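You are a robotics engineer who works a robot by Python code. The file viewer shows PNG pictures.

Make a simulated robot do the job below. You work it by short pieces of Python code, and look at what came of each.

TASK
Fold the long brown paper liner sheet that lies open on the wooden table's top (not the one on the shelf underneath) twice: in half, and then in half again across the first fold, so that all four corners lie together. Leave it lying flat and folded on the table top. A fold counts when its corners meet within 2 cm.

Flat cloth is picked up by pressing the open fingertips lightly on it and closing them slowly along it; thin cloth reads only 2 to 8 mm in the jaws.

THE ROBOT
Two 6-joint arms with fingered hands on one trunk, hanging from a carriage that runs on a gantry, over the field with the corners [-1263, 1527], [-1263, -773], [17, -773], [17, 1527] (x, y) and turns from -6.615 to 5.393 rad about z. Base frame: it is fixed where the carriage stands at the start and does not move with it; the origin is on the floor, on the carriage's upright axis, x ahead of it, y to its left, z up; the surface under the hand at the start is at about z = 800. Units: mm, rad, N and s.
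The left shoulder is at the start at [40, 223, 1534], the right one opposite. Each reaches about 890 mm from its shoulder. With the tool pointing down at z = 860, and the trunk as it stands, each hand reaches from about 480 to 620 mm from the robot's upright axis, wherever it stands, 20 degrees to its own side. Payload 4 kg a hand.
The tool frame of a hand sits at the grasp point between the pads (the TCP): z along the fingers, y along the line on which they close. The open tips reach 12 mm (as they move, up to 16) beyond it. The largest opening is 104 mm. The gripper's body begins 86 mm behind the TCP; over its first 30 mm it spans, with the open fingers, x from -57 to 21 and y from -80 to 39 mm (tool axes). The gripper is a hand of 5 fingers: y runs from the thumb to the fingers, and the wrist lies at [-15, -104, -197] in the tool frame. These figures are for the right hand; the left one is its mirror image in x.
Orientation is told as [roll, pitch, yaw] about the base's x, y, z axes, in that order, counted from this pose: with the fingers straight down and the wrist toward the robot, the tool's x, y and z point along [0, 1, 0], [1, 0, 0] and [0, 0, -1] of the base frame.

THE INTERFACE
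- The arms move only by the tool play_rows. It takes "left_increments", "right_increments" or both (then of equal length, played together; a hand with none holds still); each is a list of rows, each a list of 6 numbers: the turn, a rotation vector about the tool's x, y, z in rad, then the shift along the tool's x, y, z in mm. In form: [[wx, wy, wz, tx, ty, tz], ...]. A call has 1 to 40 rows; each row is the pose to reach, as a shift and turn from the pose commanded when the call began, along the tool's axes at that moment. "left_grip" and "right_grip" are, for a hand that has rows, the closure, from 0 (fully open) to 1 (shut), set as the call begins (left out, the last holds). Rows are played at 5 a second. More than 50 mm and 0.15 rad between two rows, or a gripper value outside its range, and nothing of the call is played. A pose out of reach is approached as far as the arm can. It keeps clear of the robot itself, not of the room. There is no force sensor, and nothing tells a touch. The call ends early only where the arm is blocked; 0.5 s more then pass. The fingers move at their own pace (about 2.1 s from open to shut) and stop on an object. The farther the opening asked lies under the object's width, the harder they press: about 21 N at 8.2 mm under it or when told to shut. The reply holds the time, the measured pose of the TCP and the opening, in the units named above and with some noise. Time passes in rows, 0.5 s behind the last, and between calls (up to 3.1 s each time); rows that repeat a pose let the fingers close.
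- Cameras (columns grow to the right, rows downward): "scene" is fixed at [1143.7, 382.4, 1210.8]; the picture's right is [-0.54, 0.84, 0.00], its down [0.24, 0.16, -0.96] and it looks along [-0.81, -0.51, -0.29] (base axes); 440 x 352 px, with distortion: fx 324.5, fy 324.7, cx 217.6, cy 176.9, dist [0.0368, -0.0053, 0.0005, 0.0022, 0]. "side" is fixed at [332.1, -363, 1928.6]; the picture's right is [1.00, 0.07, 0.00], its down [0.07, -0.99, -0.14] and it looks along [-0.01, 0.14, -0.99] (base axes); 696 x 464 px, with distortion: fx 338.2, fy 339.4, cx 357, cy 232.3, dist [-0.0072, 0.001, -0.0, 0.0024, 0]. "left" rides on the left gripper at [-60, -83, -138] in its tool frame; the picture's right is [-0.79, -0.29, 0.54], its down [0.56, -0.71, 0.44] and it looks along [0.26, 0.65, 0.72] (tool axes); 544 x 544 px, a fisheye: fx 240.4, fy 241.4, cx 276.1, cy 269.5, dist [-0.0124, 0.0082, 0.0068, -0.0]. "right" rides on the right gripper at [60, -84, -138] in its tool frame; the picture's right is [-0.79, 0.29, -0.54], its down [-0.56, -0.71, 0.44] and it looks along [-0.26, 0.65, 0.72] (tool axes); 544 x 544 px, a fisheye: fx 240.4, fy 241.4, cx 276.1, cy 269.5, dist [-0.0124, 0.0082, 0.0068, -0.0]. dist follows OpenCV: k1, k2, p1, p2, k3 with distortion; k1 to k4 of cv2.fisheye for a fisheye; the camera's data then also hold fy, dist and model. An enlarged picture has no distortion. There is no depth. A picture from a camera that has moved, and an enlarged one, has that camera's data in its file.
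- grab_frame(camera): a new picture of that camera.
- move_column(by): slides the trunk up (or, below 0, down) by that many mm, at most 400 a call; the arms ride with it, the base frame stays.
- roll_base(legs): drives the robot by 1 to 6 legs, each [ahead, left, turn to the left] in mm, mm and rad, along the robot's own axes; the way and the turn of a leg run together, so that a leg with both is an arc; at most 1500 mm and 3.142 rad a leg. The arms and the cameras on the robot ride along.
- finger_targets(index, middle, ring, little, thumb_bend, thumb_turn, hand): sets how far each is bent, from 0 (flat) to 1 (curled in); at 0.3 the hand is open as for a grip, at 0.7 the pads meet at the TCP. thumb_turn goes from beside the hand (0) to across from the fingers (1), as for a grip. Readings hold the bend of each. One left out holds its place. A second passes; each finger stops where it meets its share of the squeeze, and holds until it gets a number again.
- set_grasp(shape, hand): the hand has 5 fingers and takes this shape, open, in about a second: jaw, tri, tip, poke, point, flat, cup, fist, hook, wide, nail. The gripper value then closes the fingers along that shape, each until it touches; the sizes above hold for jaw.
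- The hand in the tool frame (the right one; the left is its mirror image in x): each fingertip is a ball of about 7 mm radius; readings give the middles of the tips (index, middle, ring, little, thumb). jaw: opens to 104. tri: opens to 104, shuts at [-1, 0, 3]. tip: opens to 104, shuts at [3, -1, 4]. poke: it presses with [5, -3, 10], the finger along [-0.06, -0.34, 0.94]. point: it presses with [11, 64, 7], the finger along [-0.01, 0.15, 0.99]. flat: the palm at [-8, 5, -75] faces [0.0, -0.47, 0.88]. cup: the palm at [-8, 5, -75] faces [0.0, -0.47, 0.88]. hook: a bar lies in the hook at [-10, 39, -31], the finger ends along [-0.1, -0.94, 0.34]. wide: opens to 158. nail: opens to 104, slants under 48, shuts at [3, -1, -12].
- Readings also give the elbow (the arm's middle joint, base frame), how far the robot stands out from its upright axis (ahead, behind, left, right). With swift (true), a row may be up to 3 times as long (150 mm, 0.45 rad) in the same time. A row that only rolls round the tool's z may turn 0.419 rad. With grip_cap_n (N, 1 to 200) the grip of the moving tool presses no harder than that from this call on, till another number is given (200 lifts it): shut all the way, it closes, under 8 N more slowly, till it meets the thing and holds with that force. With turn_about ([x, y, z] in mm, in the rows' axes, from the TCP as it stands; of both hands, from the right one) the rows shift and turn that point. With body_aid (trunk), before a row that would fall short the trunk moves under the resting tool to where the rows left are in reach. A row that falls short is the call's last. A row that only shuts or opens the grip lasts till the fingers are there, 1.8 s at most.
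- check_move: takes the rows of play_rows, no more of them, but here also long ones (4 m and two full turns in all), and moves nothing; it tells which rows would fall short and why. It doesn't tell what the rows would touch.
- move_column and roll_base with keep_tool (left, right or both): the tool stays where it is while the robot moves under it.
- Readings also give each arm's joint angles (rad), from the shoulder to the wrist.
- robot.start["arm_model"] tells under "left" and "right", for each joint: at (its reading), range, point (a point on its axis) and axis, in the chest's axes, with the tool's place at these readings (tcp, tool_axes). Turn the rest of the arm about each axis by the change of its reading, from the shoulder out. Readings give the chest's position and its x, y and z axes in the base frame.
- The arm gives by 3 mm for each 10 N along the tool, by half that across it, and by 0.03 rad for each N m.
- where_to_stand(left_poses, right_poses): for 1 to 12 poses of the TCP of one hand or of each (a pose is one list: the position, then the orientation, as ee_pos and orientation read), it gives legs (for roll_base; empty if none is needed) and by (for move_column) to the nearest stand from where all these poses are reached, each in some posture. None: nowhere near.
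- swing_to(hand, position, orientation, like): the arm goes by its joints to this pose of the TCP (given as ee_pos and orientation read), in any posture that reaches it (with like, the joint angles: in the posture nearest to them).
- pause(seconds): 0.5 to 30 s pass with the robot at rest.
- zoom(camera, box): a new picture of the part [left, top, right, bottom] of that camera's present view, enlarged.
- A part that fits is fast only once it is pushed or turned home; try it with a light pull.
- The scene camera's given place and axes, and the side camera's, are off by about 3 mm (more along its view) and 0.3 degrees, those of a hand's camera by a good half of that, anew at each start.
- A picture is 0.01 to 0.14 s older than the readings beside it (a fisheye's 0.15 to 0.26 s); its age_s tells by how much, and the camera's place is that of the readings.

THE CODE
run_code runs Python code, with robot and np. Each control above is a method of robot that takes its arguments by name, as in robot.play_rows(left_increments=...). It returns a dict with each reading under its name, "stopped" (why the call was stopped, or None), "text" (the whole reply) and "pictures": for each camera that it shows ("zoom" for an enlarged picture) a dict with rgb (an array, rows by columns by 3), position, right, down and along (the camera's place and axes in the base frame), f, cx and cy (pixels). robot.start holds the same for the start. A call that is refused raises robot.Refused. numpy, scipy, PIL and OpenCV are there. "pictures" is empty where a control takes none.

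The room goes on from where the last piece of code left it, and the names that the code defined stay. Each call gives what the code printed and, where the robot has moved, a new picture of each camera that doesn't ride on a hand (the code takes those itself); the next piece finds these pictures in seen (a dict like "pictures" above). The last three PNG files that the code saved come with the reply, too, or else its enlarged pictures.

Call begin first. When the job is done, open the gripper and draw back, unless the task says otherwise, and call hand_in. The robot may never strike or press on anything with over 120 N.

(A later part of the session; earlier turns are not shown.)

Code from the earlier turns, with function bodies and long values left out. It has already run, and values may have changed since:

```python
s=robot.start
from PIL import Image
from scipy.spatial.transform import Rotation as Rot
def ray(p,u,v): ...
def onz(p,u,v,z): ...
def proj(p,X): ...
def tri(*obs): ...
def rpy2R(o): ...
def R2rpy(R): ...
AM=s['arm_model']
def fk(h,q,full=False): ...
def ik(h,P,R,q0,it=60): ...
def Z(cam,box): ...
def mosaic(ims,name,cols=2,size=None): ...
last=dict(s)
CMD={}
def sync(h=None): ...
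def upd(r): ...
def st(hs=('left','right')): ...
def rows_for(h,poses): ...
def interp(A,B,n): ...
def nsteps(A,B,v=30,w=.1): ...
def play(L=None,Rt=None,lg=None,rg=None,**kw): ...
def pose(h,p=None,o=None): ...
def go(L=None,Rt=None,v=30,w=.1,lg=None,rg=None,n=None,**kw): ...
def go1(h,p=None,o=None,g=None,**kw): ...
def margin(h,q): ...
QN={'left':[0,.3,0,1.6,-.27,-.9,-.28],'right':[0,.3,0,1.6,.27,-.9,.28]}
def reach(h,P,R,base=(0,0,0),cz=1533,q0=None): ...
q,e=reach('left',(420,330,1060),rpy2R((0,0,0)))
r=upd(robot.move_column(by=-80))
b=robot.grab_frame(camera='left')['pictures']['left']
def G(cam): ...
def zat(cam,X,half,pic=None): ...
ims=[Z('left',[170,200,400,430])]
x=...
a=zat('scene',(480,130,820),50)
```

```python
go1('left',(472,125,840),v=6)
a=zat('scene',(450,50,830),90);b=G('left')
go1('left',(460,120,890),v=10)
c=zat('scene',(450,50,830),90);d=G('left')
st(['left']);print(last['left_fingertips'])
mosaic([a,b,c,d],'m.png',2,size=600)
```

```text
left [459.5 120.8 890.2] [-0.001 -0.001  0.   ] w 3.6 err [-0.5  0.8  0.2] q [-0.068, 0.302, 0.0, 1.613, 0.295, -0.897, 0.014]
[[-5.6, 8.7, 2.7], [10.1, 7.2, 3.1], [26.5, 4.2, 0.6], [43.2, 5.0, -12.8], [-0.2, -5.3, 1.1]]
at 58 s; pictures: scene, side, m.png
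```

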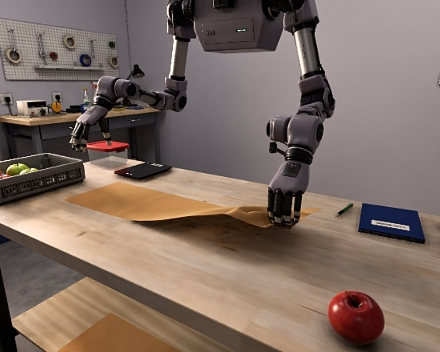

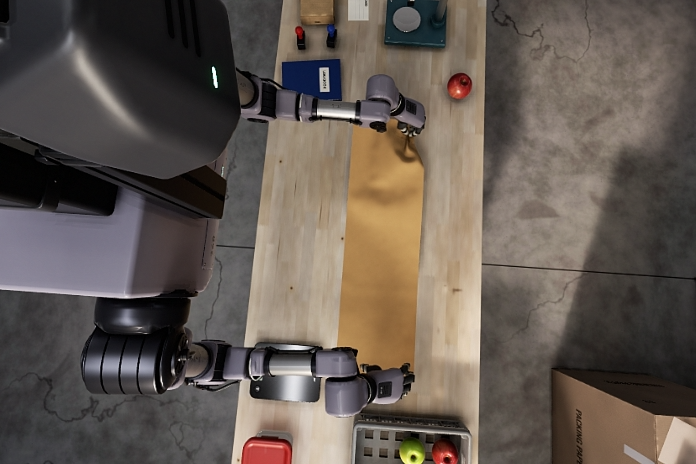

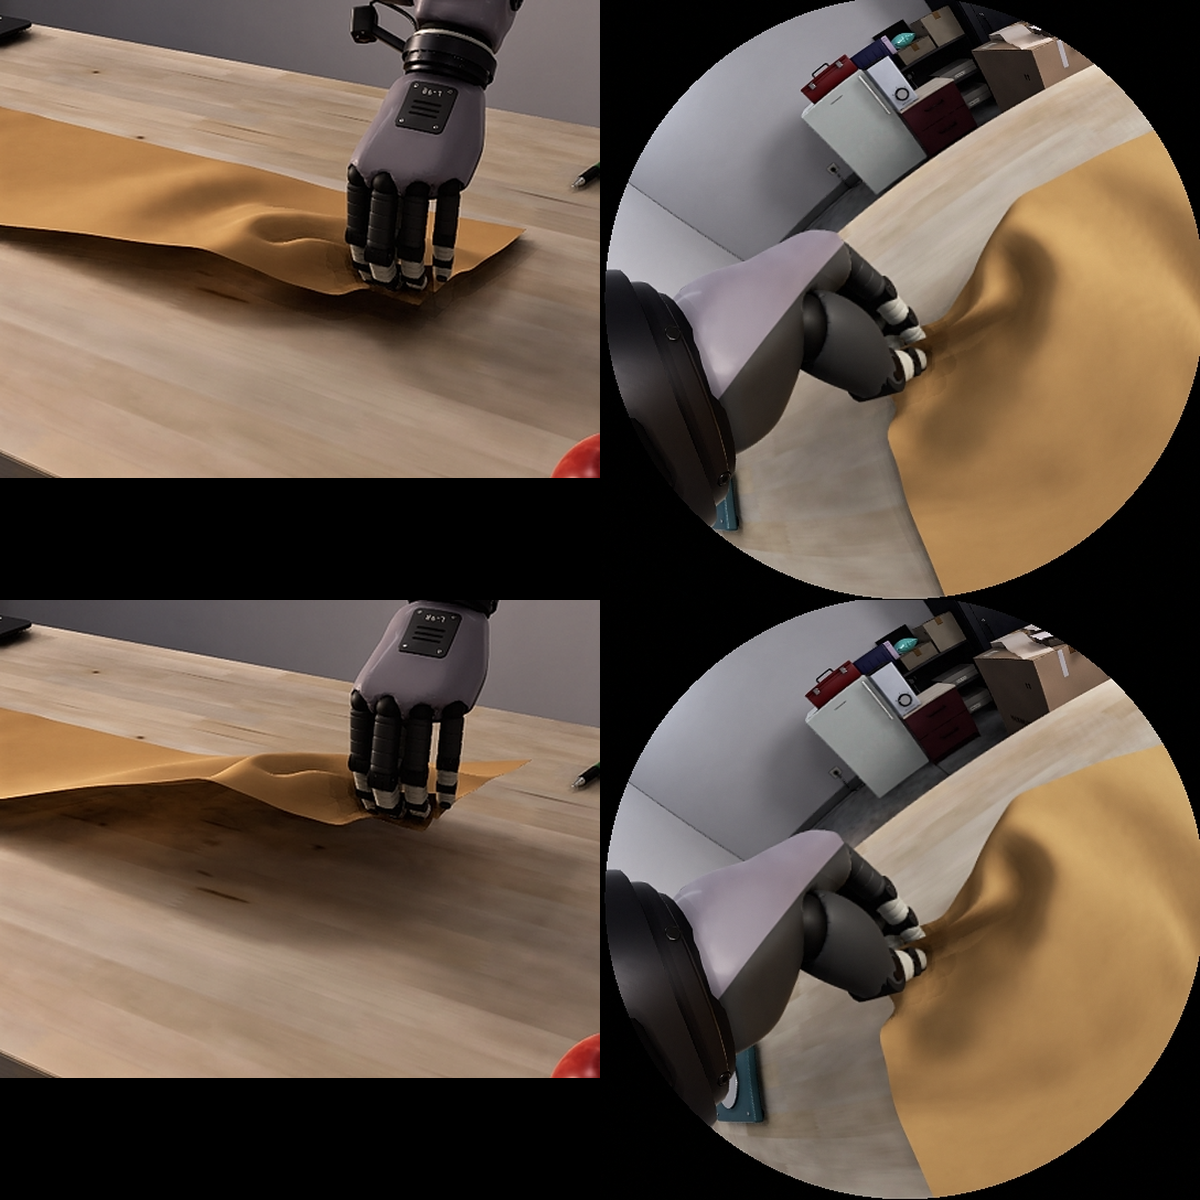

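```python
go1('left',(472,125,830),v=15)
go1('left',(472,125,816),v=6)
go1('left',(485,125,816),g=.4,n=4)
a=zat('scene',(450,50,830),90);b=G('left')
go1('left',(485,125,920),v=20)
c=zat('scene',(450,50,830),90);d=G('left')
mosaic([a,b,c,d],'m.png',2,size=600)
```

```text
at 66 s; pictures: scene, side, m.png
```

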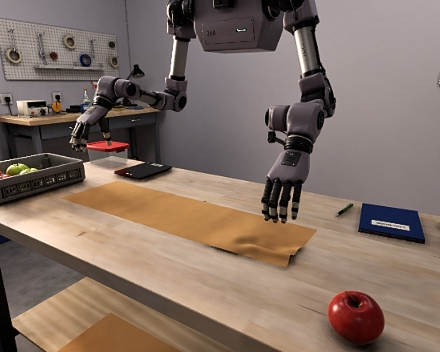

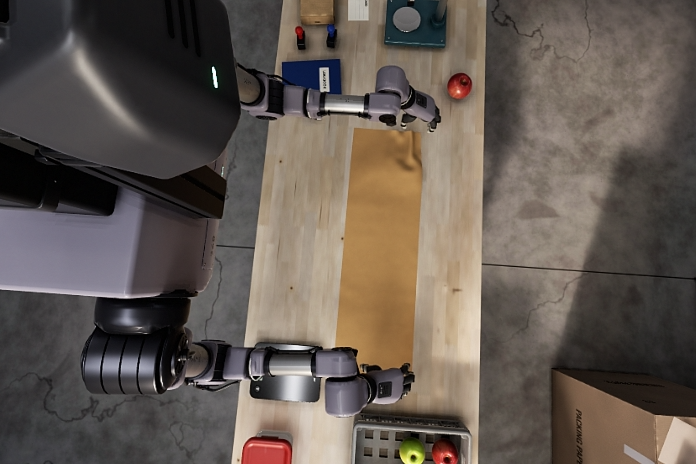

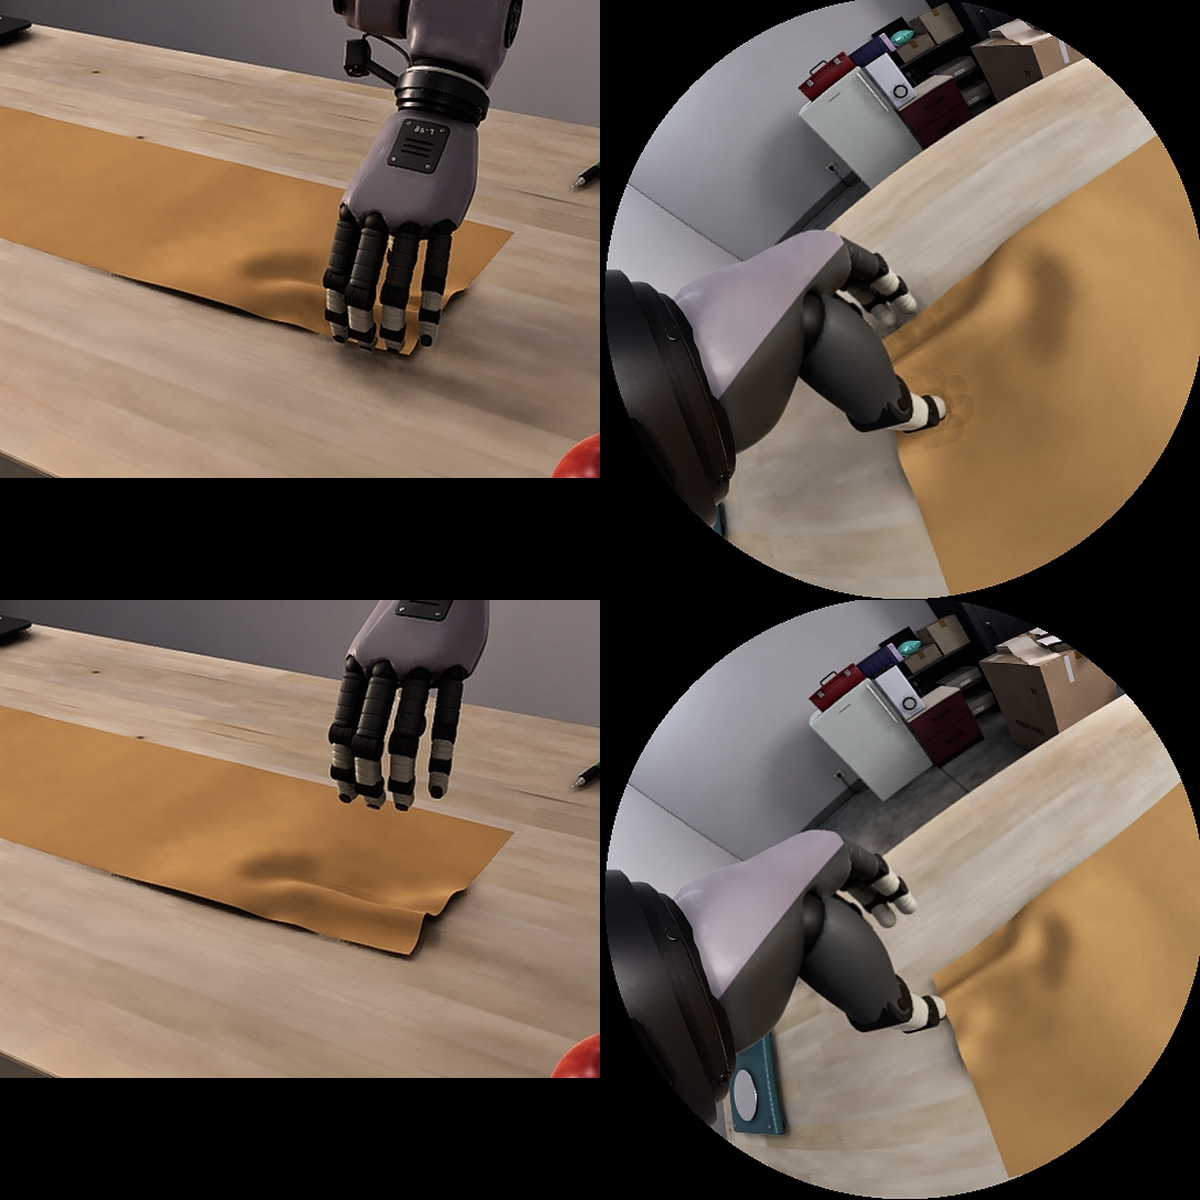

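```python
a=zat('scene',(480,150,810),30)
go1('left',(430,290,900),v=30)
b=zat('side',(470,100,810),45)
c=G('left')
d=zat('left',(470,150,810),70,c)
mosaic([a,b,c,d],'m.png',2,size=750)
```

```text
at 70 s; pictures: scene, side, m.png
```

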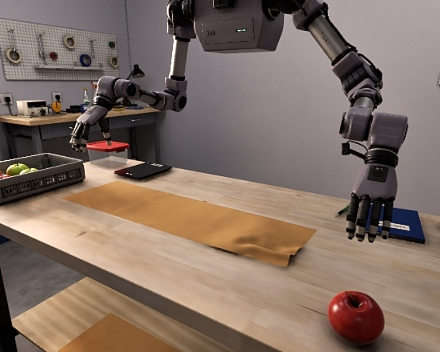

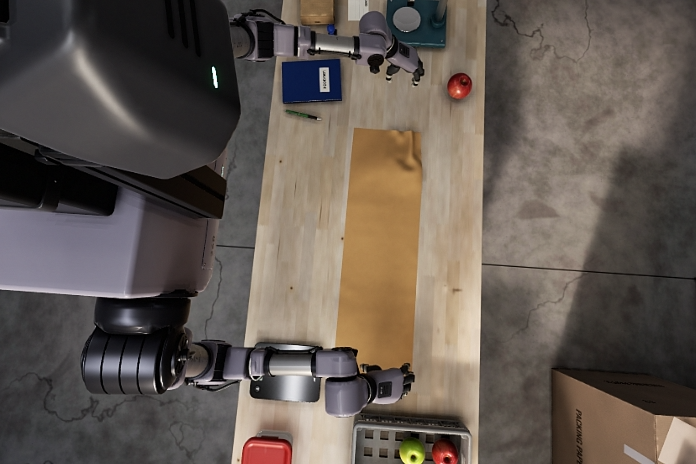

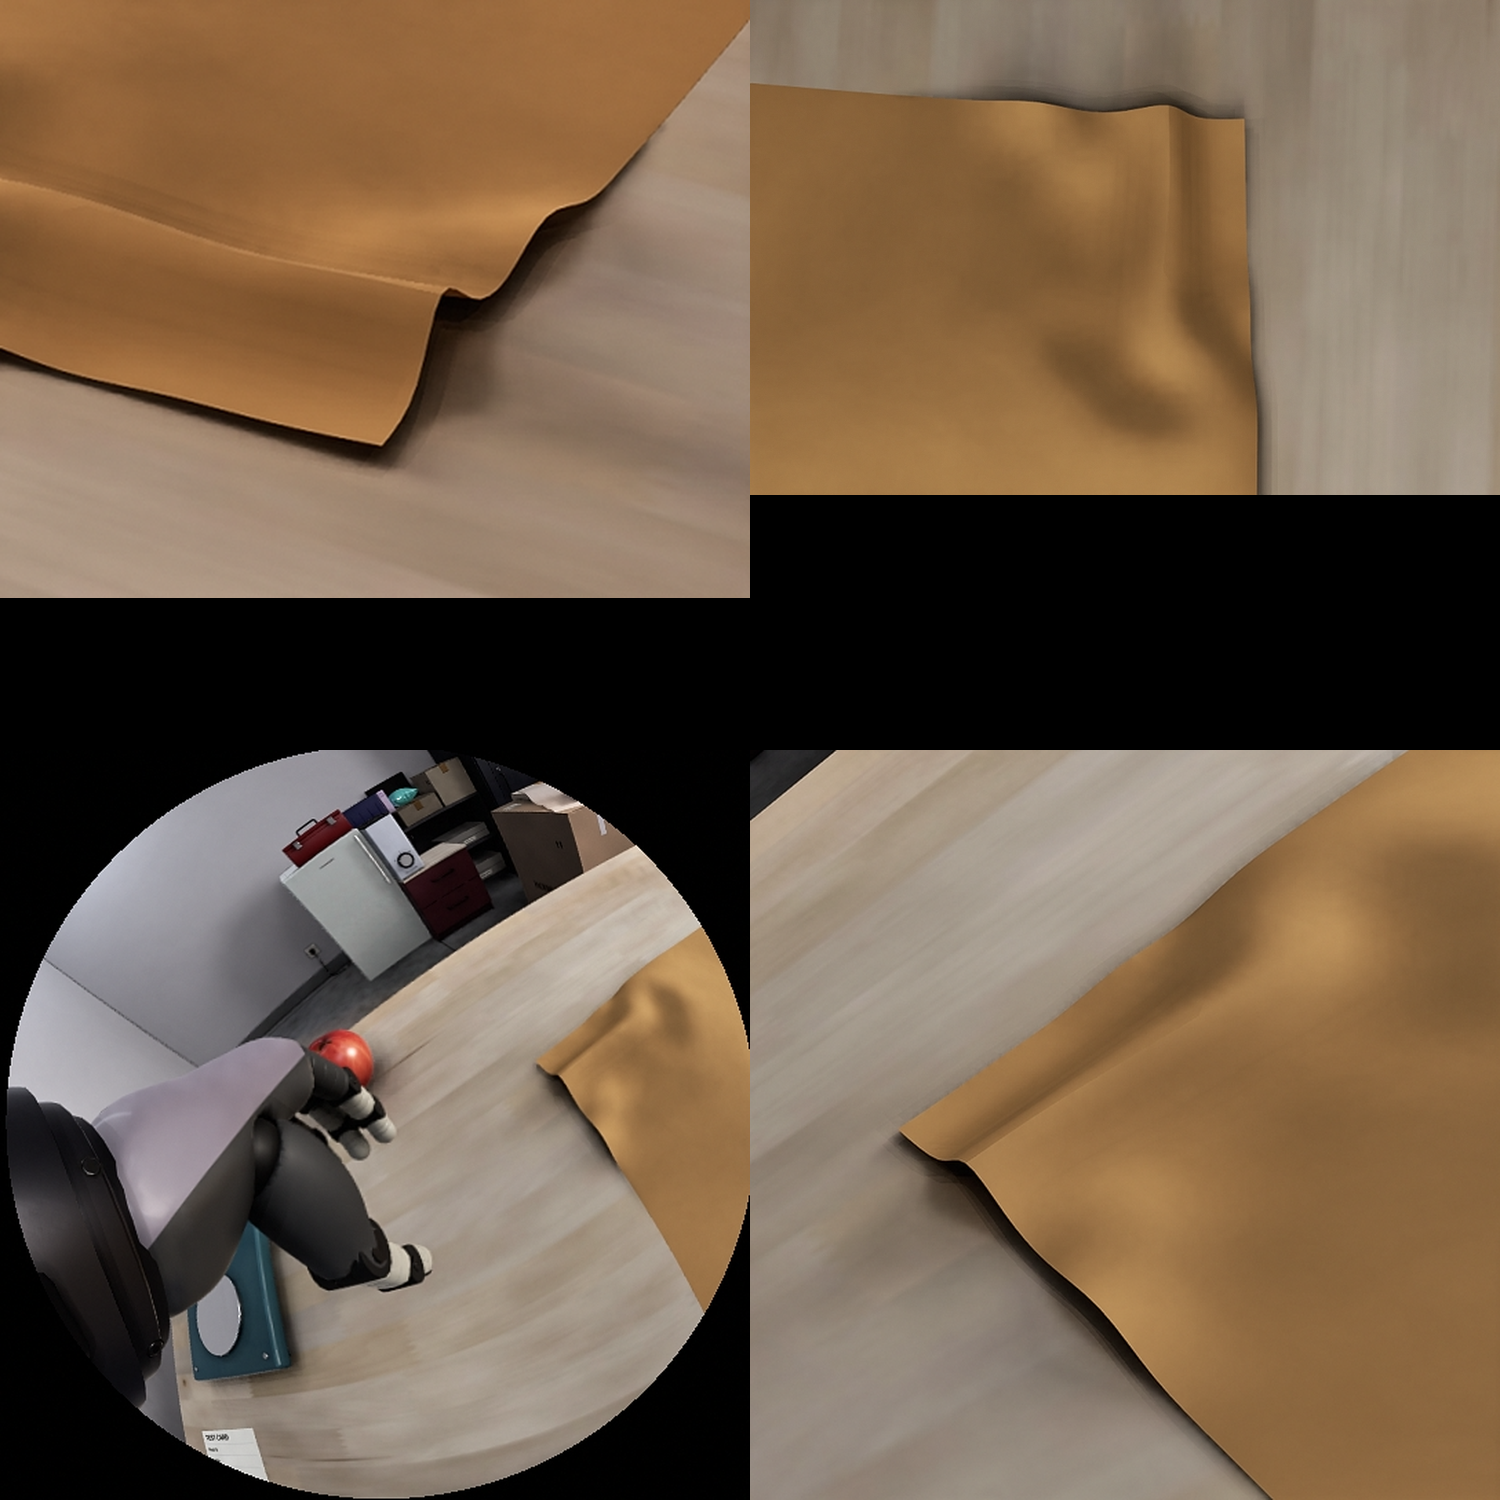

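```python
ka=440/750;kb=696/750;kd=544/750
def A(u,v): return (a,u*ka,v*ka)
def B(u,v): return (b,(u-750)*kb,v*kb)
def D(u,v): return (d,(u-750)*kd,(v-750)*kd)
print('corner',tri(A(383,445),B(1244,119),D(898,1131)))
print('apex',tri(A(447,289),B(1169,105),D(965,1161)))
print('bump',tri(A(553,210),B(1030,101),D(1100,1308)))
print('bump2',onz(*B(1165,345),815))
sd=G('side');Image.fromarray(Z('side',[300,110,460,400])['rgb']).save('a.png')
```

```text
corner (array([515.73708213, 164.00571039, 801.49779793]), [np.float64(0.8734633908489735), np.float64(2.494193885015648), np.float64(2.307602697948656)])
apex (array([481.65965607, 161.69624175, 816.24354586]), [np.float64(1.3470305897270738), np.float64(2.475576415276641), np.float64(2.1381244612437595)])
bump (array([425.16599638, 163.77914066, 807.31047977]), [np.float64(0.8545402894428236), np.float64(1.4811272233668178), np.float64(1.2493129692513494)])
bump2 [487.60345287  57.19943434 815.        ]
at 72 s; pictures: a.png
```

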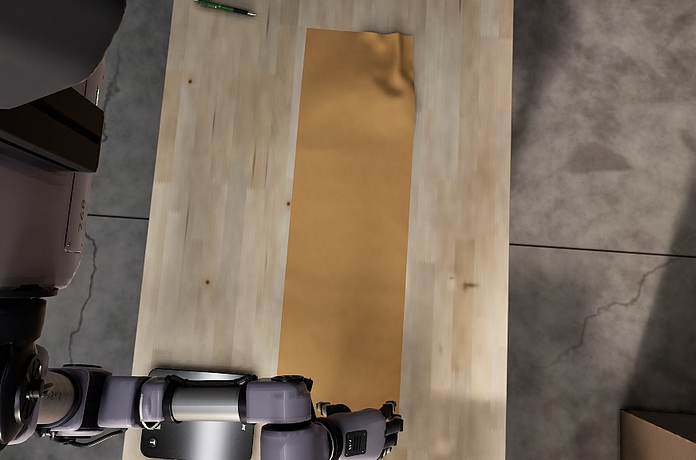

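```python
def Rh(yaw,pitch,roll=0):  # degrees; pitch<0: fingers point ahead (thumb below)
    return rpy2R(np.radians([roll,pitch,yaw]))
a=Z('side',[270,0,490,140]);b=Z('side',[230,330,490,464])
go1('left',(430,290,1000),v=30)
c=G('left')
mosaic([a,b,c,Z('scene',[0,130,180,230])],'m.png',2,size=700)
def best(h,P,R,base,cz,n=12):
    rs=np.random.RandomState(0);rg=np.array(AM[h]['range']);out=[]
    for i in range(n):
        q0=np.array(QN[h],float)
        if i: q0[4:]=rs.uniform(rg[4:,0],rg[4:,1])*.8
        q,e=reach(h,P,R,base,cz,q0)
        if e<3e-3 and not any(np.abs(q-o).max()<.05 for o in out): out.append(q)
    return out
for h,yrs in [('left',(0,150,300)),('right',(-450,-300,-150))]:
  for yr in yrs:
    print(h,yr)
    for z,pt in [(830,-50),(1000,-25),(1050,0),(1000,30),(830,55)]:
        yy=yr+200*np.sin(np.radians(pt-28))
        print('  ',z,pt,round(yy),[q.round(2).tolist() for q in best(h,(411,yy,z),Rh(-90,pt),(0,0,0),1400,6)])
```

```text
left 0
   830 -50 -196 []
   1000 -25 -160 []
   1050 0 -94 []
   1000 30 7 []
   830 55 91 []
left 150
   830 -50 -46 [[0.34, -0.09, 0.0, 0.82, 1.46, -1.49, -1.98], [0.44, -0.07, 0.0, 0.21, -1.62, 1.46, 0.65]]
   1000 -25 -10 [[0.13, -0.31, 0.0, 1.9, 0.82, -1.86, -1.21], [0.16, -0.07, 0.0, 1.56, -2.12, 1.64, 1.7]]
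   1050 0 56 [[0.29, -0.05, 0.0, 1.83, -2.48, 2.0, 1.91]]
   1000 30 157 []
   830 55 241 [[0.15, -0.31, 0.0, 1.27, -0.63, -1.47, -1.44]]
left 300
   830 -50 104 [[0.37, 0.16, 0.0, 0.73, 1.63, -1.67, -2.03]]
   1000 -25 140 [[0.12, 0.26, 0.0, 1.92, 1.38, -1.7, -1.12], [0.15, 0.32, 0.0, 1.5, -1.74, 1.63, 1.64]]
   1050 0 206 [[0.27, 0.43, 0.0, 1.74, -2.0, 1.86, 1.9]]
   1000 30 307 [[0.25, 0.46, 0.0, 1.78, -2.51, 1.99, 1.73]]
   830 55 391 [[0.14, 0.02, 0.0, 1.35, -0.3, -1.5, -1.55]]
right -450
   830 -50 -646 [[0.41, 0.34, 0.0, 0.56, 1.8, 1.26, -1.01]]
   1000 -25 -610 [[0.06, 0.48, 0.0, 1.53, -0.6, -1.57, 1.54], [0.05, 0.81, 0.0, 1.72, 2.86, 1.73, -1.65]]
   1050 0 -544 [[0.12, 0.62, 0.0, 1.86, -0.03, -1.95, 1.49], [-0.89, 2.14, 0.0, 2.04, 0.99, -1.11, 2.71]]
   1000 30 -443 [[0.07, 0.68, 0.0, 1.92, 0.6, -1.93, 1.76], [-0.96, 2.22, 0.0, 2.01, 1.35, -0.57, 2.53], [0.1, 0.96, 0.0, 1.64, -2.3, 1.71, -1.53]]
   830 55 -359 [[0.08, 0.44, 0.0, 1.42, 0.75, -1.54, 1.49], [0.11, 0.61, 0.0, 1.08, -2.2, 1.38, -1.93]]
right -300
   830 -50 -496 [[0.27, 0.08, 0.0, 0.49, -1.49, -1.46, 2.38], [0.2, 0.11, 0.0, 1.01, 1.71, 1.5, -1.22]]
   1000 -25 -460 [[0.07, 0.09, 0.0, 1.66, -1.0, -1.65, 1.43], [0.05, 0.36, 0.0, 1.99, 2.37, 1.91, -1.91]]
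   1050 0 -394 []
   1000 30 -293 []
   830 55 -209 [[0.04, 0.08, 0.0, 1.59, 0.39, -1.63, 1.59], [0.06, 0.34, 0.0, 1.37, -2.48, 1.47, -1.68]]
right -150
   830 -50 -346 [[0.3, -0.15, 0.0, 0.43, -1.6, -1.67, 2.42], [0.22, -0.17, 0.0, 0.96, 1.48, 1.65, -1.19]]
   1000 -25 -310 [[0.07, -0.34, 0.0, 1.6, -1.42, -1.61, 1.48], [0.03, -0.28, 0.0, 2.03, 1.75, 1.67, -2.05]]
   1050 0 -244 []
   1000 30 -143 []
   830 55 -59 [[0.05, -0.32, 0.0, 1.53, -0.0, -1.57, 1.59], [0.05, -0.01, 0.0, 1.46, -2.83, 1.51, -1.59]]
at 75 s; pictures: scene, side, m.png
```

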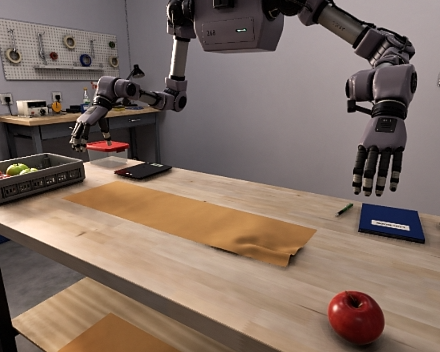

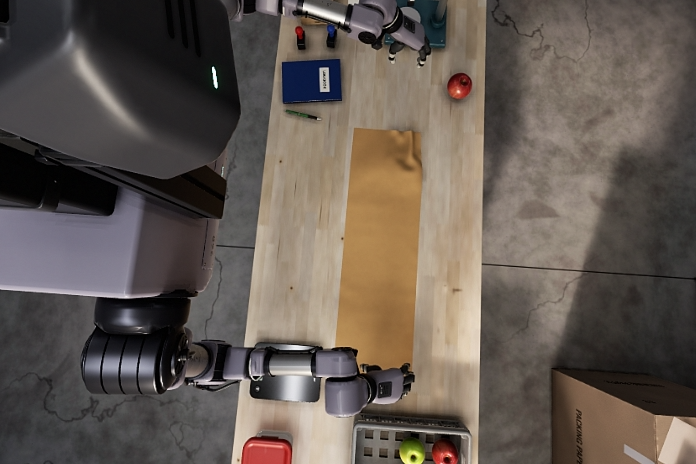

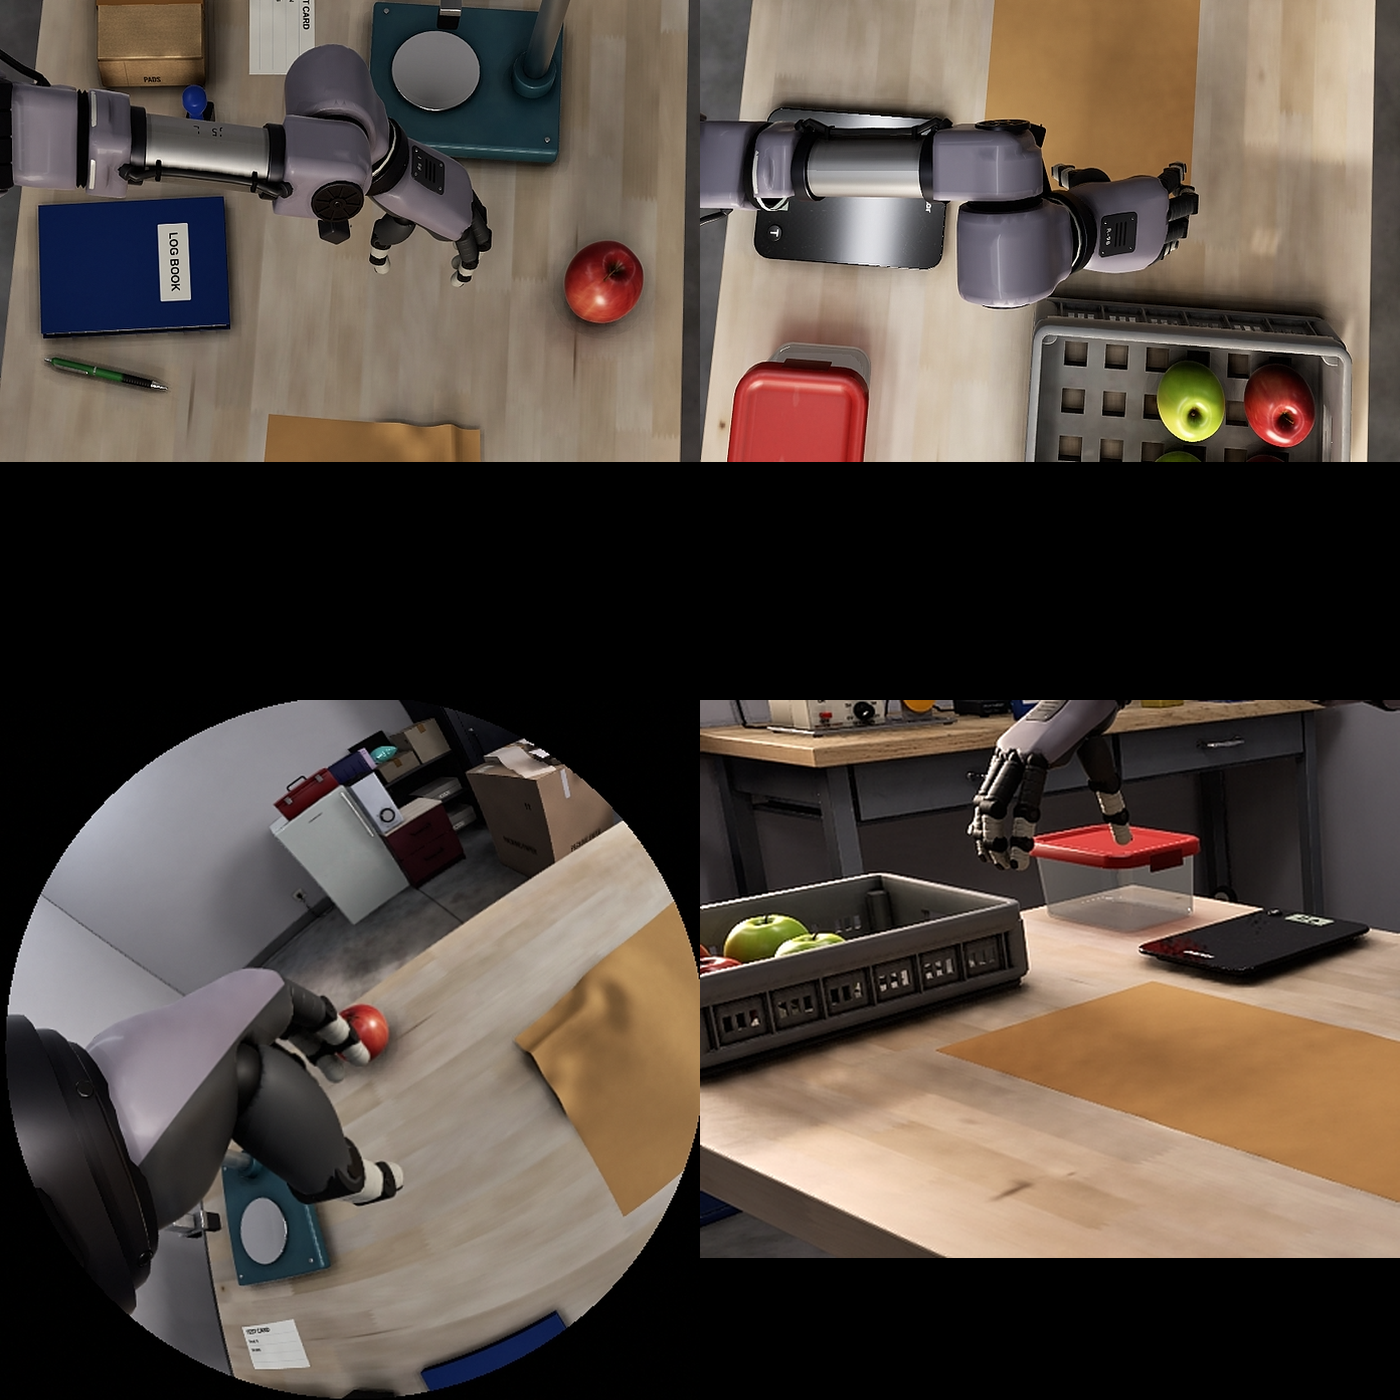

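```python
go1('left',(420,100,1000),v=35)
go1('left',(420,100,1000),Rh(55,-25),w=.13)
c=G('left');st(['left'])
d=zat('left',(480,600,950),110,c)
e=Z('side',[350,0,470,80])
mosaic([c,d,e],'m.png',2,size=750)
```

```text
left [ 420.4  101.3 1000.9] [-0.001 -0.44   0.961] w 60.9 err [0.4 1.3 0.9] q [-0.209, -0.115, 0.0, 1.782, -1.101, -1.018, 1.239]
at 82 s; pictures: scene, side, m.png
```

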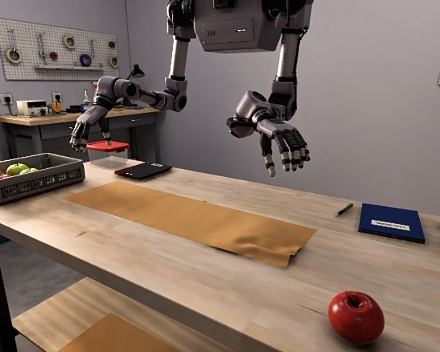

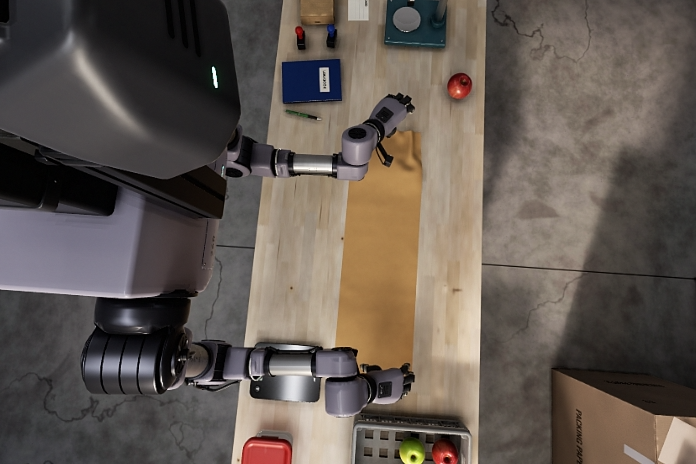

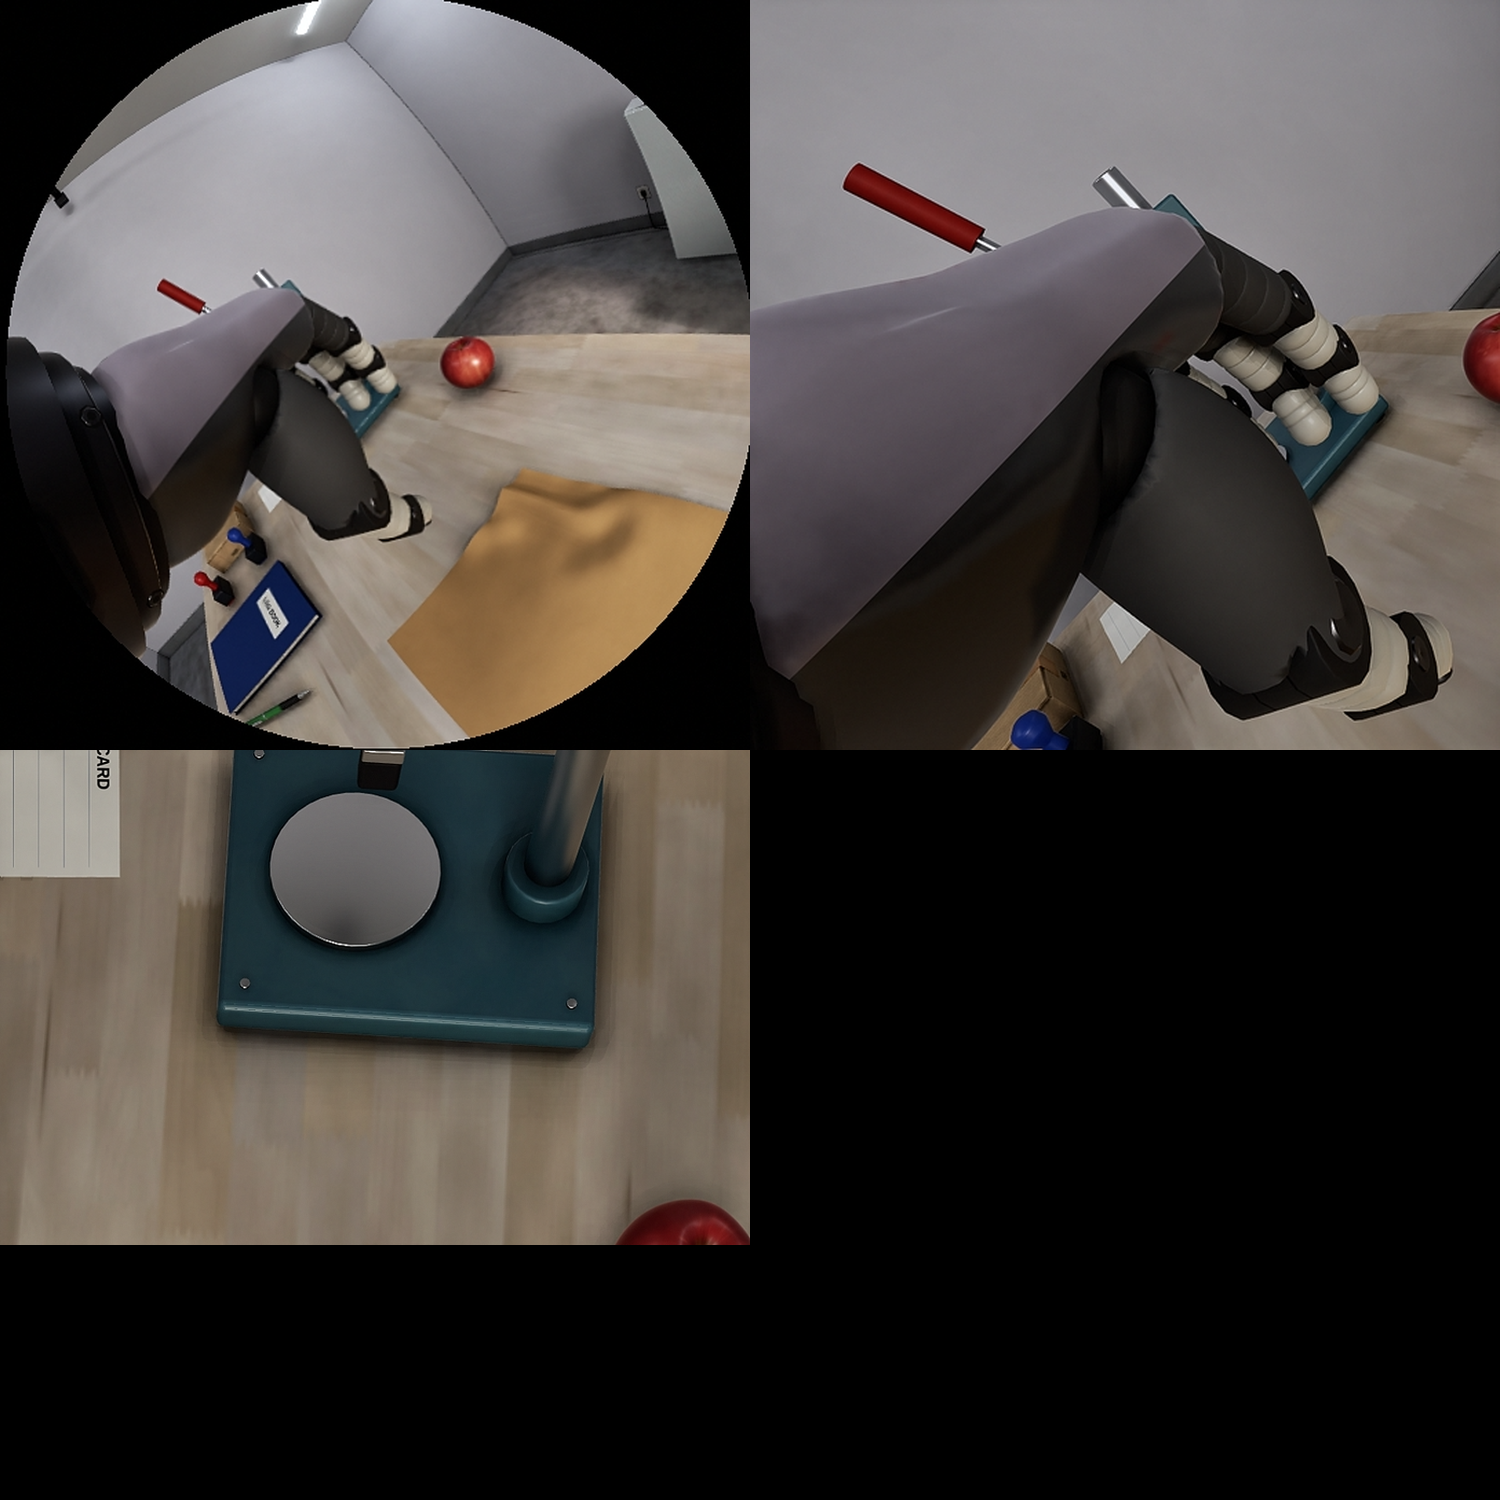

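```python
ke=696/750
print('base',onz(e,218*ke,(1028-750)*ke,800),onz(e,590*ke,(1048-750)*ke,800),'rod',onz(e,546*ke,(885-750)*ke,835),'disc',onz(e,355*ke,(869-750)*ke,830))
def ony(p,u,v,y):
    d=ray(p,u,v); o=np.array(p['position']); return o+d*(y-o[1])/d[1]
print('handle tip',ony(d,(850-750)*kd,177*kd,600),'rod top',ony(d,(1103-750)*kd,175*kd,600))
go1('left',(420,100,1000),Rh(0,0),w=.13)
```

```text
base [372.39081399 493.10257116 800.        ] [593.12620794 495.45583674 800.        ] rod [556.06987763 570.77346235 835.        ] disc [445.3045903  577.64288337 830.        ]
handle tip [ 402.06001029  600.         1264.05613147] rod top [ 558.64096864  600.         1147.04432561]
at 86 s; pictures: scene, side
```

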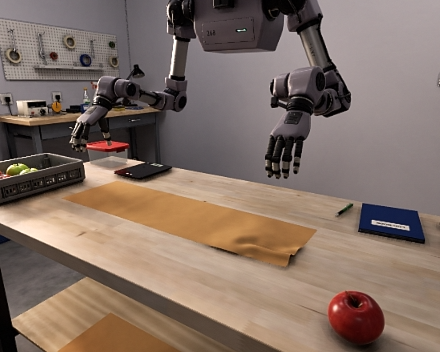

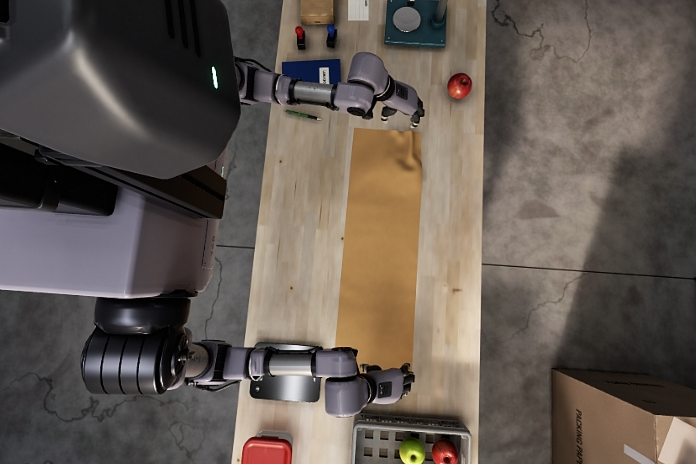

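```python
path=[(482,140,830,-50),(405,150,835,-50),(405,259,860,-35),(405,230,930,-30),(405,150,1020,-15),(405,20,1070,5),(405,-130,1080,25),(405,-280,1040,45),(405,-420,960,55),(405,-520,880,55),(405,-553,830,55)]
for hd in [0,-20,-40]:
  for cz in [1380,1450]:
    print('heading',hd,'cz',cz)
    q=None
    for (x,y,z,pt) in path:
        ok=[]
        for yb in range(-800,401,50):
            q0=[.1,.2,0,1.4,1.4-1.7*(pt+50)/105,-1.5,-1.5]
            q,e=reach('left',(x,y,z),Rh(-90,pt),(10,yb,np.radians(hd)),cz,q0)
            if e<3e-3 and q[5]<0 and margin('left',q)>.08 and q[3]>.35: ok.append(yb)
        print('  ',(x,y,z,pt),(min(ok),max(ok),len(ok)) if ok else None)
```

```text
heading 0 cz 1380
   (482, 140, 830, -50) None
   (405, 150, 835, -50) (-100, 300, 9)
   (405, 259, 860, -35) (-100, 300, 9)
   (405, 230, 930, -30) (-200, 250, 10)
   (405, 150, 1020, -15) (-350, 0, 8)
   (405, 20, 1070, 5) (-550, -300, 6)
   (405, -130, 1080, 25) (-800, -600, 5)
   (405, -280, 1040, 45) None
   (405, -420, 960, 55) (-750, -750, 1)
   (405, -520, 880, 55) (-800, -800, 1)
   (405, -553, 830, 55) None
heading 0 cz 1450
   (482, 140, 830, -50) None
   (405, 150, 835, -50) None
   (405, 259, 860, -35) (0, 350, 8)
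   (405, 230, 930, -30) (-150, 250, 9)
   (405, 150, 1020, -15) (-350, 100, 10)
   (405, 20, 1070, 5) (-600, -300, 7)
   (405, -130, 1080, 25) (-800, -600, 5)
   (405, -280, 1040, 45) (-800, -800, 1)
   (405, -420, 960, 55) (-800, -700, 3)
   (405, -520, 880, 55) (-800, -800, 1)
   (405, -553, 830, 55) (-800, -800, 1)
heading -20 cz 1380
   (482, 140, 830, -50) (-50, 350, 9)
   (405, 150, 835, -50) (-150, 400, 12)
   (405, 259, 860, -35) (-150, 400, 12)
   (405, 230, 930, -30) (-250, 350, 13)
   (405, 150, 1020, -15) (-450, 200, 6)
   (405, 20, 1070, 5) None
   (405, -130, 1080, 25) None
   (405, -280, 1040, 45) None
   (405, -420, 960, 55) (-800, -800, 1)
   (405, -520, 880, 55) (-800, -700, 3)
   (405, -553, 830, 55) (-800, -700, 3)
heading -20 cz 1450
   (482, 140, 830, -50) None
   (405, 150, 835, -50) (0, 350, 8)
   (405, 259, 860, -35) (-50, 400, 10)
   (405, 230, 930, -30) (-200, 400, 13)
   (405, 150, 1020, -15) (-400, 200, 7)
   (405, 20, 1070, 5) (-650, -100, 3)
   (405, -130, 1080, 25) None
   (405, -280, 1040, 45) None
   (405, -420, 960, 55) (-800, -600, 5)
   (405, -520, 880, 55) (-800, -650, 4)
   (405, -553, 830, 55) (-800, -650, 4)
heading -40 cz 1380
   (482, 140, 830, -50) (-50, 400, 10)
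   (405, 150, 835, -50) (50, 400, 8)
   (405, 259, 860, -35) (200, 400, 5)
   (405, 230, 930, -30) (200, 400, 5)
   (405, 150, 1020, -15) (300, 350, 2)
   (405, 20, 1070, 5) None
   (405, -130, 1080, 25) None
   (405, -280, 1040, 45) None
   (405, -420, 960, 55) None
   (405, -520, 880, 55) (-800, -550, 4)
   (405, -553, 830, 55) (-800, -550, 6)
heading -40 cz 1450
   (482, 140, 830, -50) (100, 350, 6)
   (405, 150, 835, -50) (0, 400, 9)
   (405, 259, 860, -35) (-50, 400, 10)
   (405, 230, 930, -30) (150, 400, 6)
   (405, 150, 1020, -15) (150, 350, 5)
   (405, 20, 1070, 5) None
   (405, -130, 1080, 25) None
   (405, -280, 1040, 45) None
   (405, -420, 960, 55) (-750, -650, 3)
   (405, -520, 880, 55) (-800, -500, 7)
   (405, -553, 830, 55) (-800, -500, 7)
at 86 s; pictures: none, as the robot has not moved
```

```python
def Rg(pt,psi,yaw=-90): return Rh(yaw,pt)@Rot.from_euler('y',np.radians(psi)).as_matrix()
path=[(482,140,830,-42),(405,150,835,-42),(405,259,870,-30),(405,150,1020,-15),(405,20,1070,5),(405,-130,1080,25),(405,-280,1040,45),(405,-420,960,55),(405,-553,830,55)]
for psi in [0,25,40]:
  for cz in [1420,1490,1560]:
    out=[]
    for (x,y,z,pt) in path:
        ok=[]
        for yb in range(-770,331,50):
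            q0=[.1,.2,0,1.4,1.4-1.7*(pt+50)/105,-1.5,-1.5]
            q,e=reach('left',(x,y,z),Rg(pt,psi),(10,yb,0),cz,q0)
            if e<3e-3 and q[5]<0 and margin('left',q)>.08 and q[3]>.35: ok.append(yb)
        out.append((min(ok),max(ok)) if ok else None)
    print(psi,cz,out)
```

```text
0 1420 [None, (-70, 280), (-120, 330), (-370, 30), (-570, -270), (-770, -620), None, (-770, -720), None]
0 1490 [None, None, (30, 330), (-370, 130), (-620, -270), (-770, -570), (-770, -720), (-770, -720), (-770, -770)]
0 1560 [None, None, None, (-320, 130), (-570, -120), (-770, -470), (-770, -520), (-770, -670), None]
25 1420 [(-70, 280), (-170, 230), (-170, 280), (-470, 80), (-670, -170), (-520, -470), (-770, -570), (-770, -720), None]
25 1490 [None, (30, 230), (-70, 330), (-420, 80), (-670, -120), (-770, -370), (-770, -570), (-770, -720), (-770, -770)]
25 1560 [None, None, (80, 330), (-370, 130), (-620, -120), (-770, -370), (-770, -570), (-770, -670), (-770, -720)]
40 1420 [(-120, 280), (-170, 230), (-170, 280), (-470, 80), (-670, -270), None, (-720, -570), (-770, -720), None]
40 1490 [None, (-20, 180), (-70, 330), (-420, 80), (-670, -120), (-520, -370), (-770, -570), (-770, -720), (-770, -770)]
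40 1560 [None, None, (80, 280), (-370, 130), (-620, -120), (-770, -370), (-770, -570), (-770, -670), (-770, -670)]
at 86 s; pictures: none, as the robot has not moved
```

```python
for psi in [0,20,35]:
 for hd in [0,20]:
  for cz in [1400,1490]:
    out=[]
    for (x,y,z,pt) in path:
        ok=[]
        for yb in range(-600,901,50):
            q0=[.1,.2,0,1.4,-1.4+1.9*(pt+50)/105,-1.5,1.7]
            q,e=reach('right',(x,y,z),Rg(pt,psi),(10,yb,np.radians(hd)),cz,q0)
            if e<3e-3 and q[5]<0 and margin('right',q)>.08 and q[3]>.35: ok.append(yb)
        out.append((min(ok),max(ok)) if ok else None)
    print(psi,hd,cz,out)
```

```text
0 0 1400 [None, (400, 800), (550, 900), (500, 900), (600, 850), (350, 650), (100, 400), (-150, 200), (-450, 0)]
0 0 1490 [None, None, (500, 850), (450, 900), (300, 850), (350, 600), (50, 350), (-300, 150), (-500, -100)]
0 20 1400 [(350, 750), (300, 850), (450, 900), None, (900, 900), None, None, (-350, 200), (-600, 0)]
0 20 1490 [None, (450, 650), (400, 900), (350, 900), (400, 850), (150, 650), (-100, 400), (-450, 150), (-600, -100)]
20 0 1400 [(400, 750), (400, 850), (550, 900), (500, 900), (350, 900), (650, 650), (0, 450), (-250, 250), (-450, 50)]
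20 0 1490 [None, None, (500, 900), (500, 900), (350, 850), (150, 650), (-100, 400), (-300, 200), (-450, -50)]
20 20 1400 [(250, 800), (300, 850), (450, 900), (400, 600), (250, 250), None, None, (-350, 250), (-500, 50)]
20 20 1490 [None, (400, 600), (400, 900), (400, 700), (250, 400), (50, 100), (-200, -50), (-400, 200), (-550, -50)]
35 0 1400 [(350, 650), (400, 700), (550, 900), (500, 900), (350, 900), (150, 700), (-50, 500), (-250, 300), (-400, 50)]
35 0 1490 [None, None, (500, 700), (450, 900), (350, 900), (150, 700), (-50, 450), (-250, 250), (-450, 0)]
35 20 1400 [(250, 650), (300, 650), (450, 800), (400, 600), None, None, None, (-300, -200), (-500, 50)]
35 20 1490 [None, None, (450, 600), (400, 650), (250, 400), (50, 150), (-150, -50), (-350, 250), (-550, 0)]
at 86 s; pictures: none, as the robot has not moved
```

```python
def base(): 
    b=last['robot x, y, heading']; return (b[0],b[1],b[2]),last['chest position'][2]
def chk(L=None,Rt=None):
    a={}
    if L is not None: a['left_increments']=rows_for('left',L)
    if Rt is not None: a['right_increments']=rows_for('right',Rt)
    r=robot.check_move(**a); print(r['text'][:700]); return r
b_,cz=base()
T=pose('left',(170,-257+400,1010),Rh(0,0))
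print(reach('left',*T,b_,cz))
chk(L=interp(CMD['left'],T,8))
go(L=T,Rt=pose('right',(400,-257-400,1030)),v=35)
st();print(last['stands out'],last['left_elbow'])
```

```text
(array([-1.15192   ,  1.6414698 ,  0.        ,  2.38809773, -1.33911298,
       -1.08916989,  2.46026452]), np.float64(1.2543026893146985))
left hand would fall short: row 5, 6, 7, 8 (row 5: the arm can't take that pose from this posture; short by 11.0 mm and 0.0 rad; the last pose is in reach with the trunk moved by 100.0 mm; with body_aid the robot looks for a place from which the rows are in reach)
left fingertips at the last pose, as now bent (base frame): [[208.0, 134.0, 1007.0], [208.0, 153.0, 1007.0], [208.0, 172.0, 1010.0], [209.0, 194.0, 1023.0], [131.0, 143.0, 1009.0]]
left [ 275.9  124.  1007.7] [-0.002  0.003 -0.004] w 60.9 err [105.9 -19.   -2.3] q [-1.075, 1.203, 0.0, 2.239, -0.237, -0.625, 1.389]
right [ 407.2 -632.6 1012.1] [0.    0.    0.002] w 97.1 err [  7.2  24.4 -17.9] q [-0.283, 0.541, 0.0, 2.129, 0.346, -1.152, 0.302]
[482.0, 127.0, 624.0, 473.0] [-53.6, 286.7, 1364.5]
at 90 s; pictures: scene, side
```

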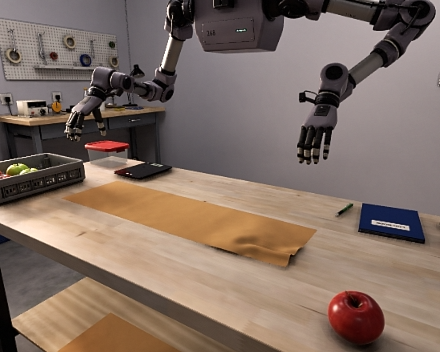

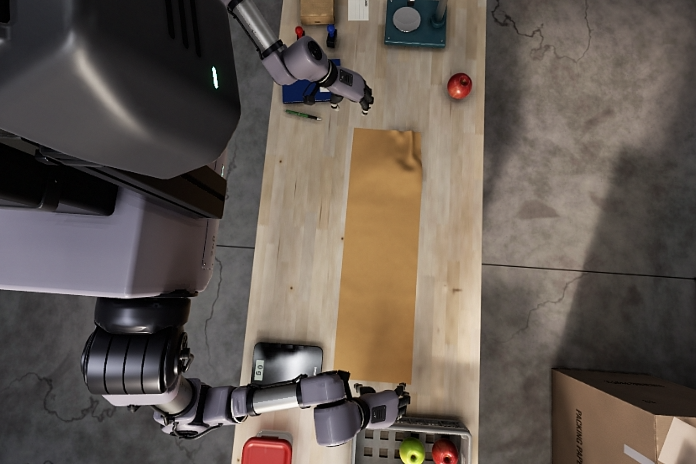

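```python
sync()
def sim(h,poses,q0=None,b=None,cz=None):
    b_,c_=base(); b=b_ if b is None else b; cz=c_ if cz is None else cz
    q=np.array(last[h+'_joint angles'] if q0 is None else q0,float); out=[]
    for P,R in poses:
        q,e=reach(h,P,R,b,cz,q); out.append((q,e))
    return out
def play(L=None,Rt=None,lg=None,rg=None,force=False,**kw):
    n=len(L if L is not None else Rt); r=None
    for i in range(0,n,40):
        a={}
        if L is not None: a['left_increments']=rows_for('left',L[i:i+40])
        if Rt is not None: a['right_increments']=rows_for('right',Rt[i:i+40])
        if not force:
            t=robot.check_move(**a)['text']
            if 'fall short' in t and 'would fall short' in t: raise RuntimeError(t[:500])
        if L is not None and lg is not None: a['left_grip']=float(lg)
        if Rt is not None and rg is not None: a['right_grip']=float(rg)
        r=upd(robot.play_rows(**a,**kw))
        if r['stopped']:
            sync(); raise RuntimeError('stopped '+r['text'][:600])
        for h,S in (('left',L),('right',Rt)):
            if S is not None:
                CMD[h]=(np.array(S[i:i+40][-1][0],float),S[i:i+40][-1][1])
                if np.linalg.norm(np.array(last[h+'_ee_pos'])-CMD[h][0])>12:
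                    print(r['text'][:900]); sync(); raise RuntimeError('short')
    return r
b_,cz=base()
for P,o in [((150,600,1090),(70,0)),((150,620,1100),(60,0)),((200,600,1080),(50,0)),((150,650,1100),(80,-20))]:
    T=pose('left',np.array(P)+[0,-257,0],Rh(*o))
    res=sim('left',interp(CMD['left'],T,10)); print(P,o,res[-1][0].round(2),max(e for q,e in res).round(3),min(margin('left',q) for q,e in res).round(2), fk('left',res[-1][0],True)[2][3].round())
```

```text
(150, 600, 1090) (70, 0) [-1.15  1.37  0.    2.48  0.08 -0.7   2.02] 1.432 0.0 [-10. 560. -55.]
(150, 620, 1100) (60, 0) [-1.15  1.11  0.    2.47 -0.55 -0.97  2.4 ] 1.18 0.0 [-87. 532. -90.]
(200, 600, 1080) (50, 0) [-1.06  0.98  0.    2.46 -0.02 -0.7   1.56] 1.249 0.05 [-111.  510. -120.]
(150, 650, 1100) (80, -20) [-0.96  1.05  0.    2.26 -0.33 -1.63  2.32] 0.945 0.0 [ -82.  522. -122.]
at 90 s; pictures: none, as the robot has not moved
```

```python
for q in ([-.9,.3,0,2.3,0,-1.2,.3],[-1.0,.35,0,2.35,0,-1.3,.3],[-1.0,.3,0,2.2,0,-1.2,.3]):
    P,R,pts,_=fk('left',q,True); print(P.round(),np.degrees(R2rpy(R)).round(),pts[3].round(),pts[5].round())
```

```text
[ 122.  344. -527.] [ 8. 24.  7.] [-199.  325. -228.] [ 109.  330. -304.]
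[  69.  356. -514.] [12. 32.  7.] [-216.  341. -200.] [  87.  333. -292.]
[  36.  357. -558.] [11. 35.  9.] [-220.  325. -203.] [  66.  338. -337.]
at 90 s; pictures: none, as the robot has not moved
```

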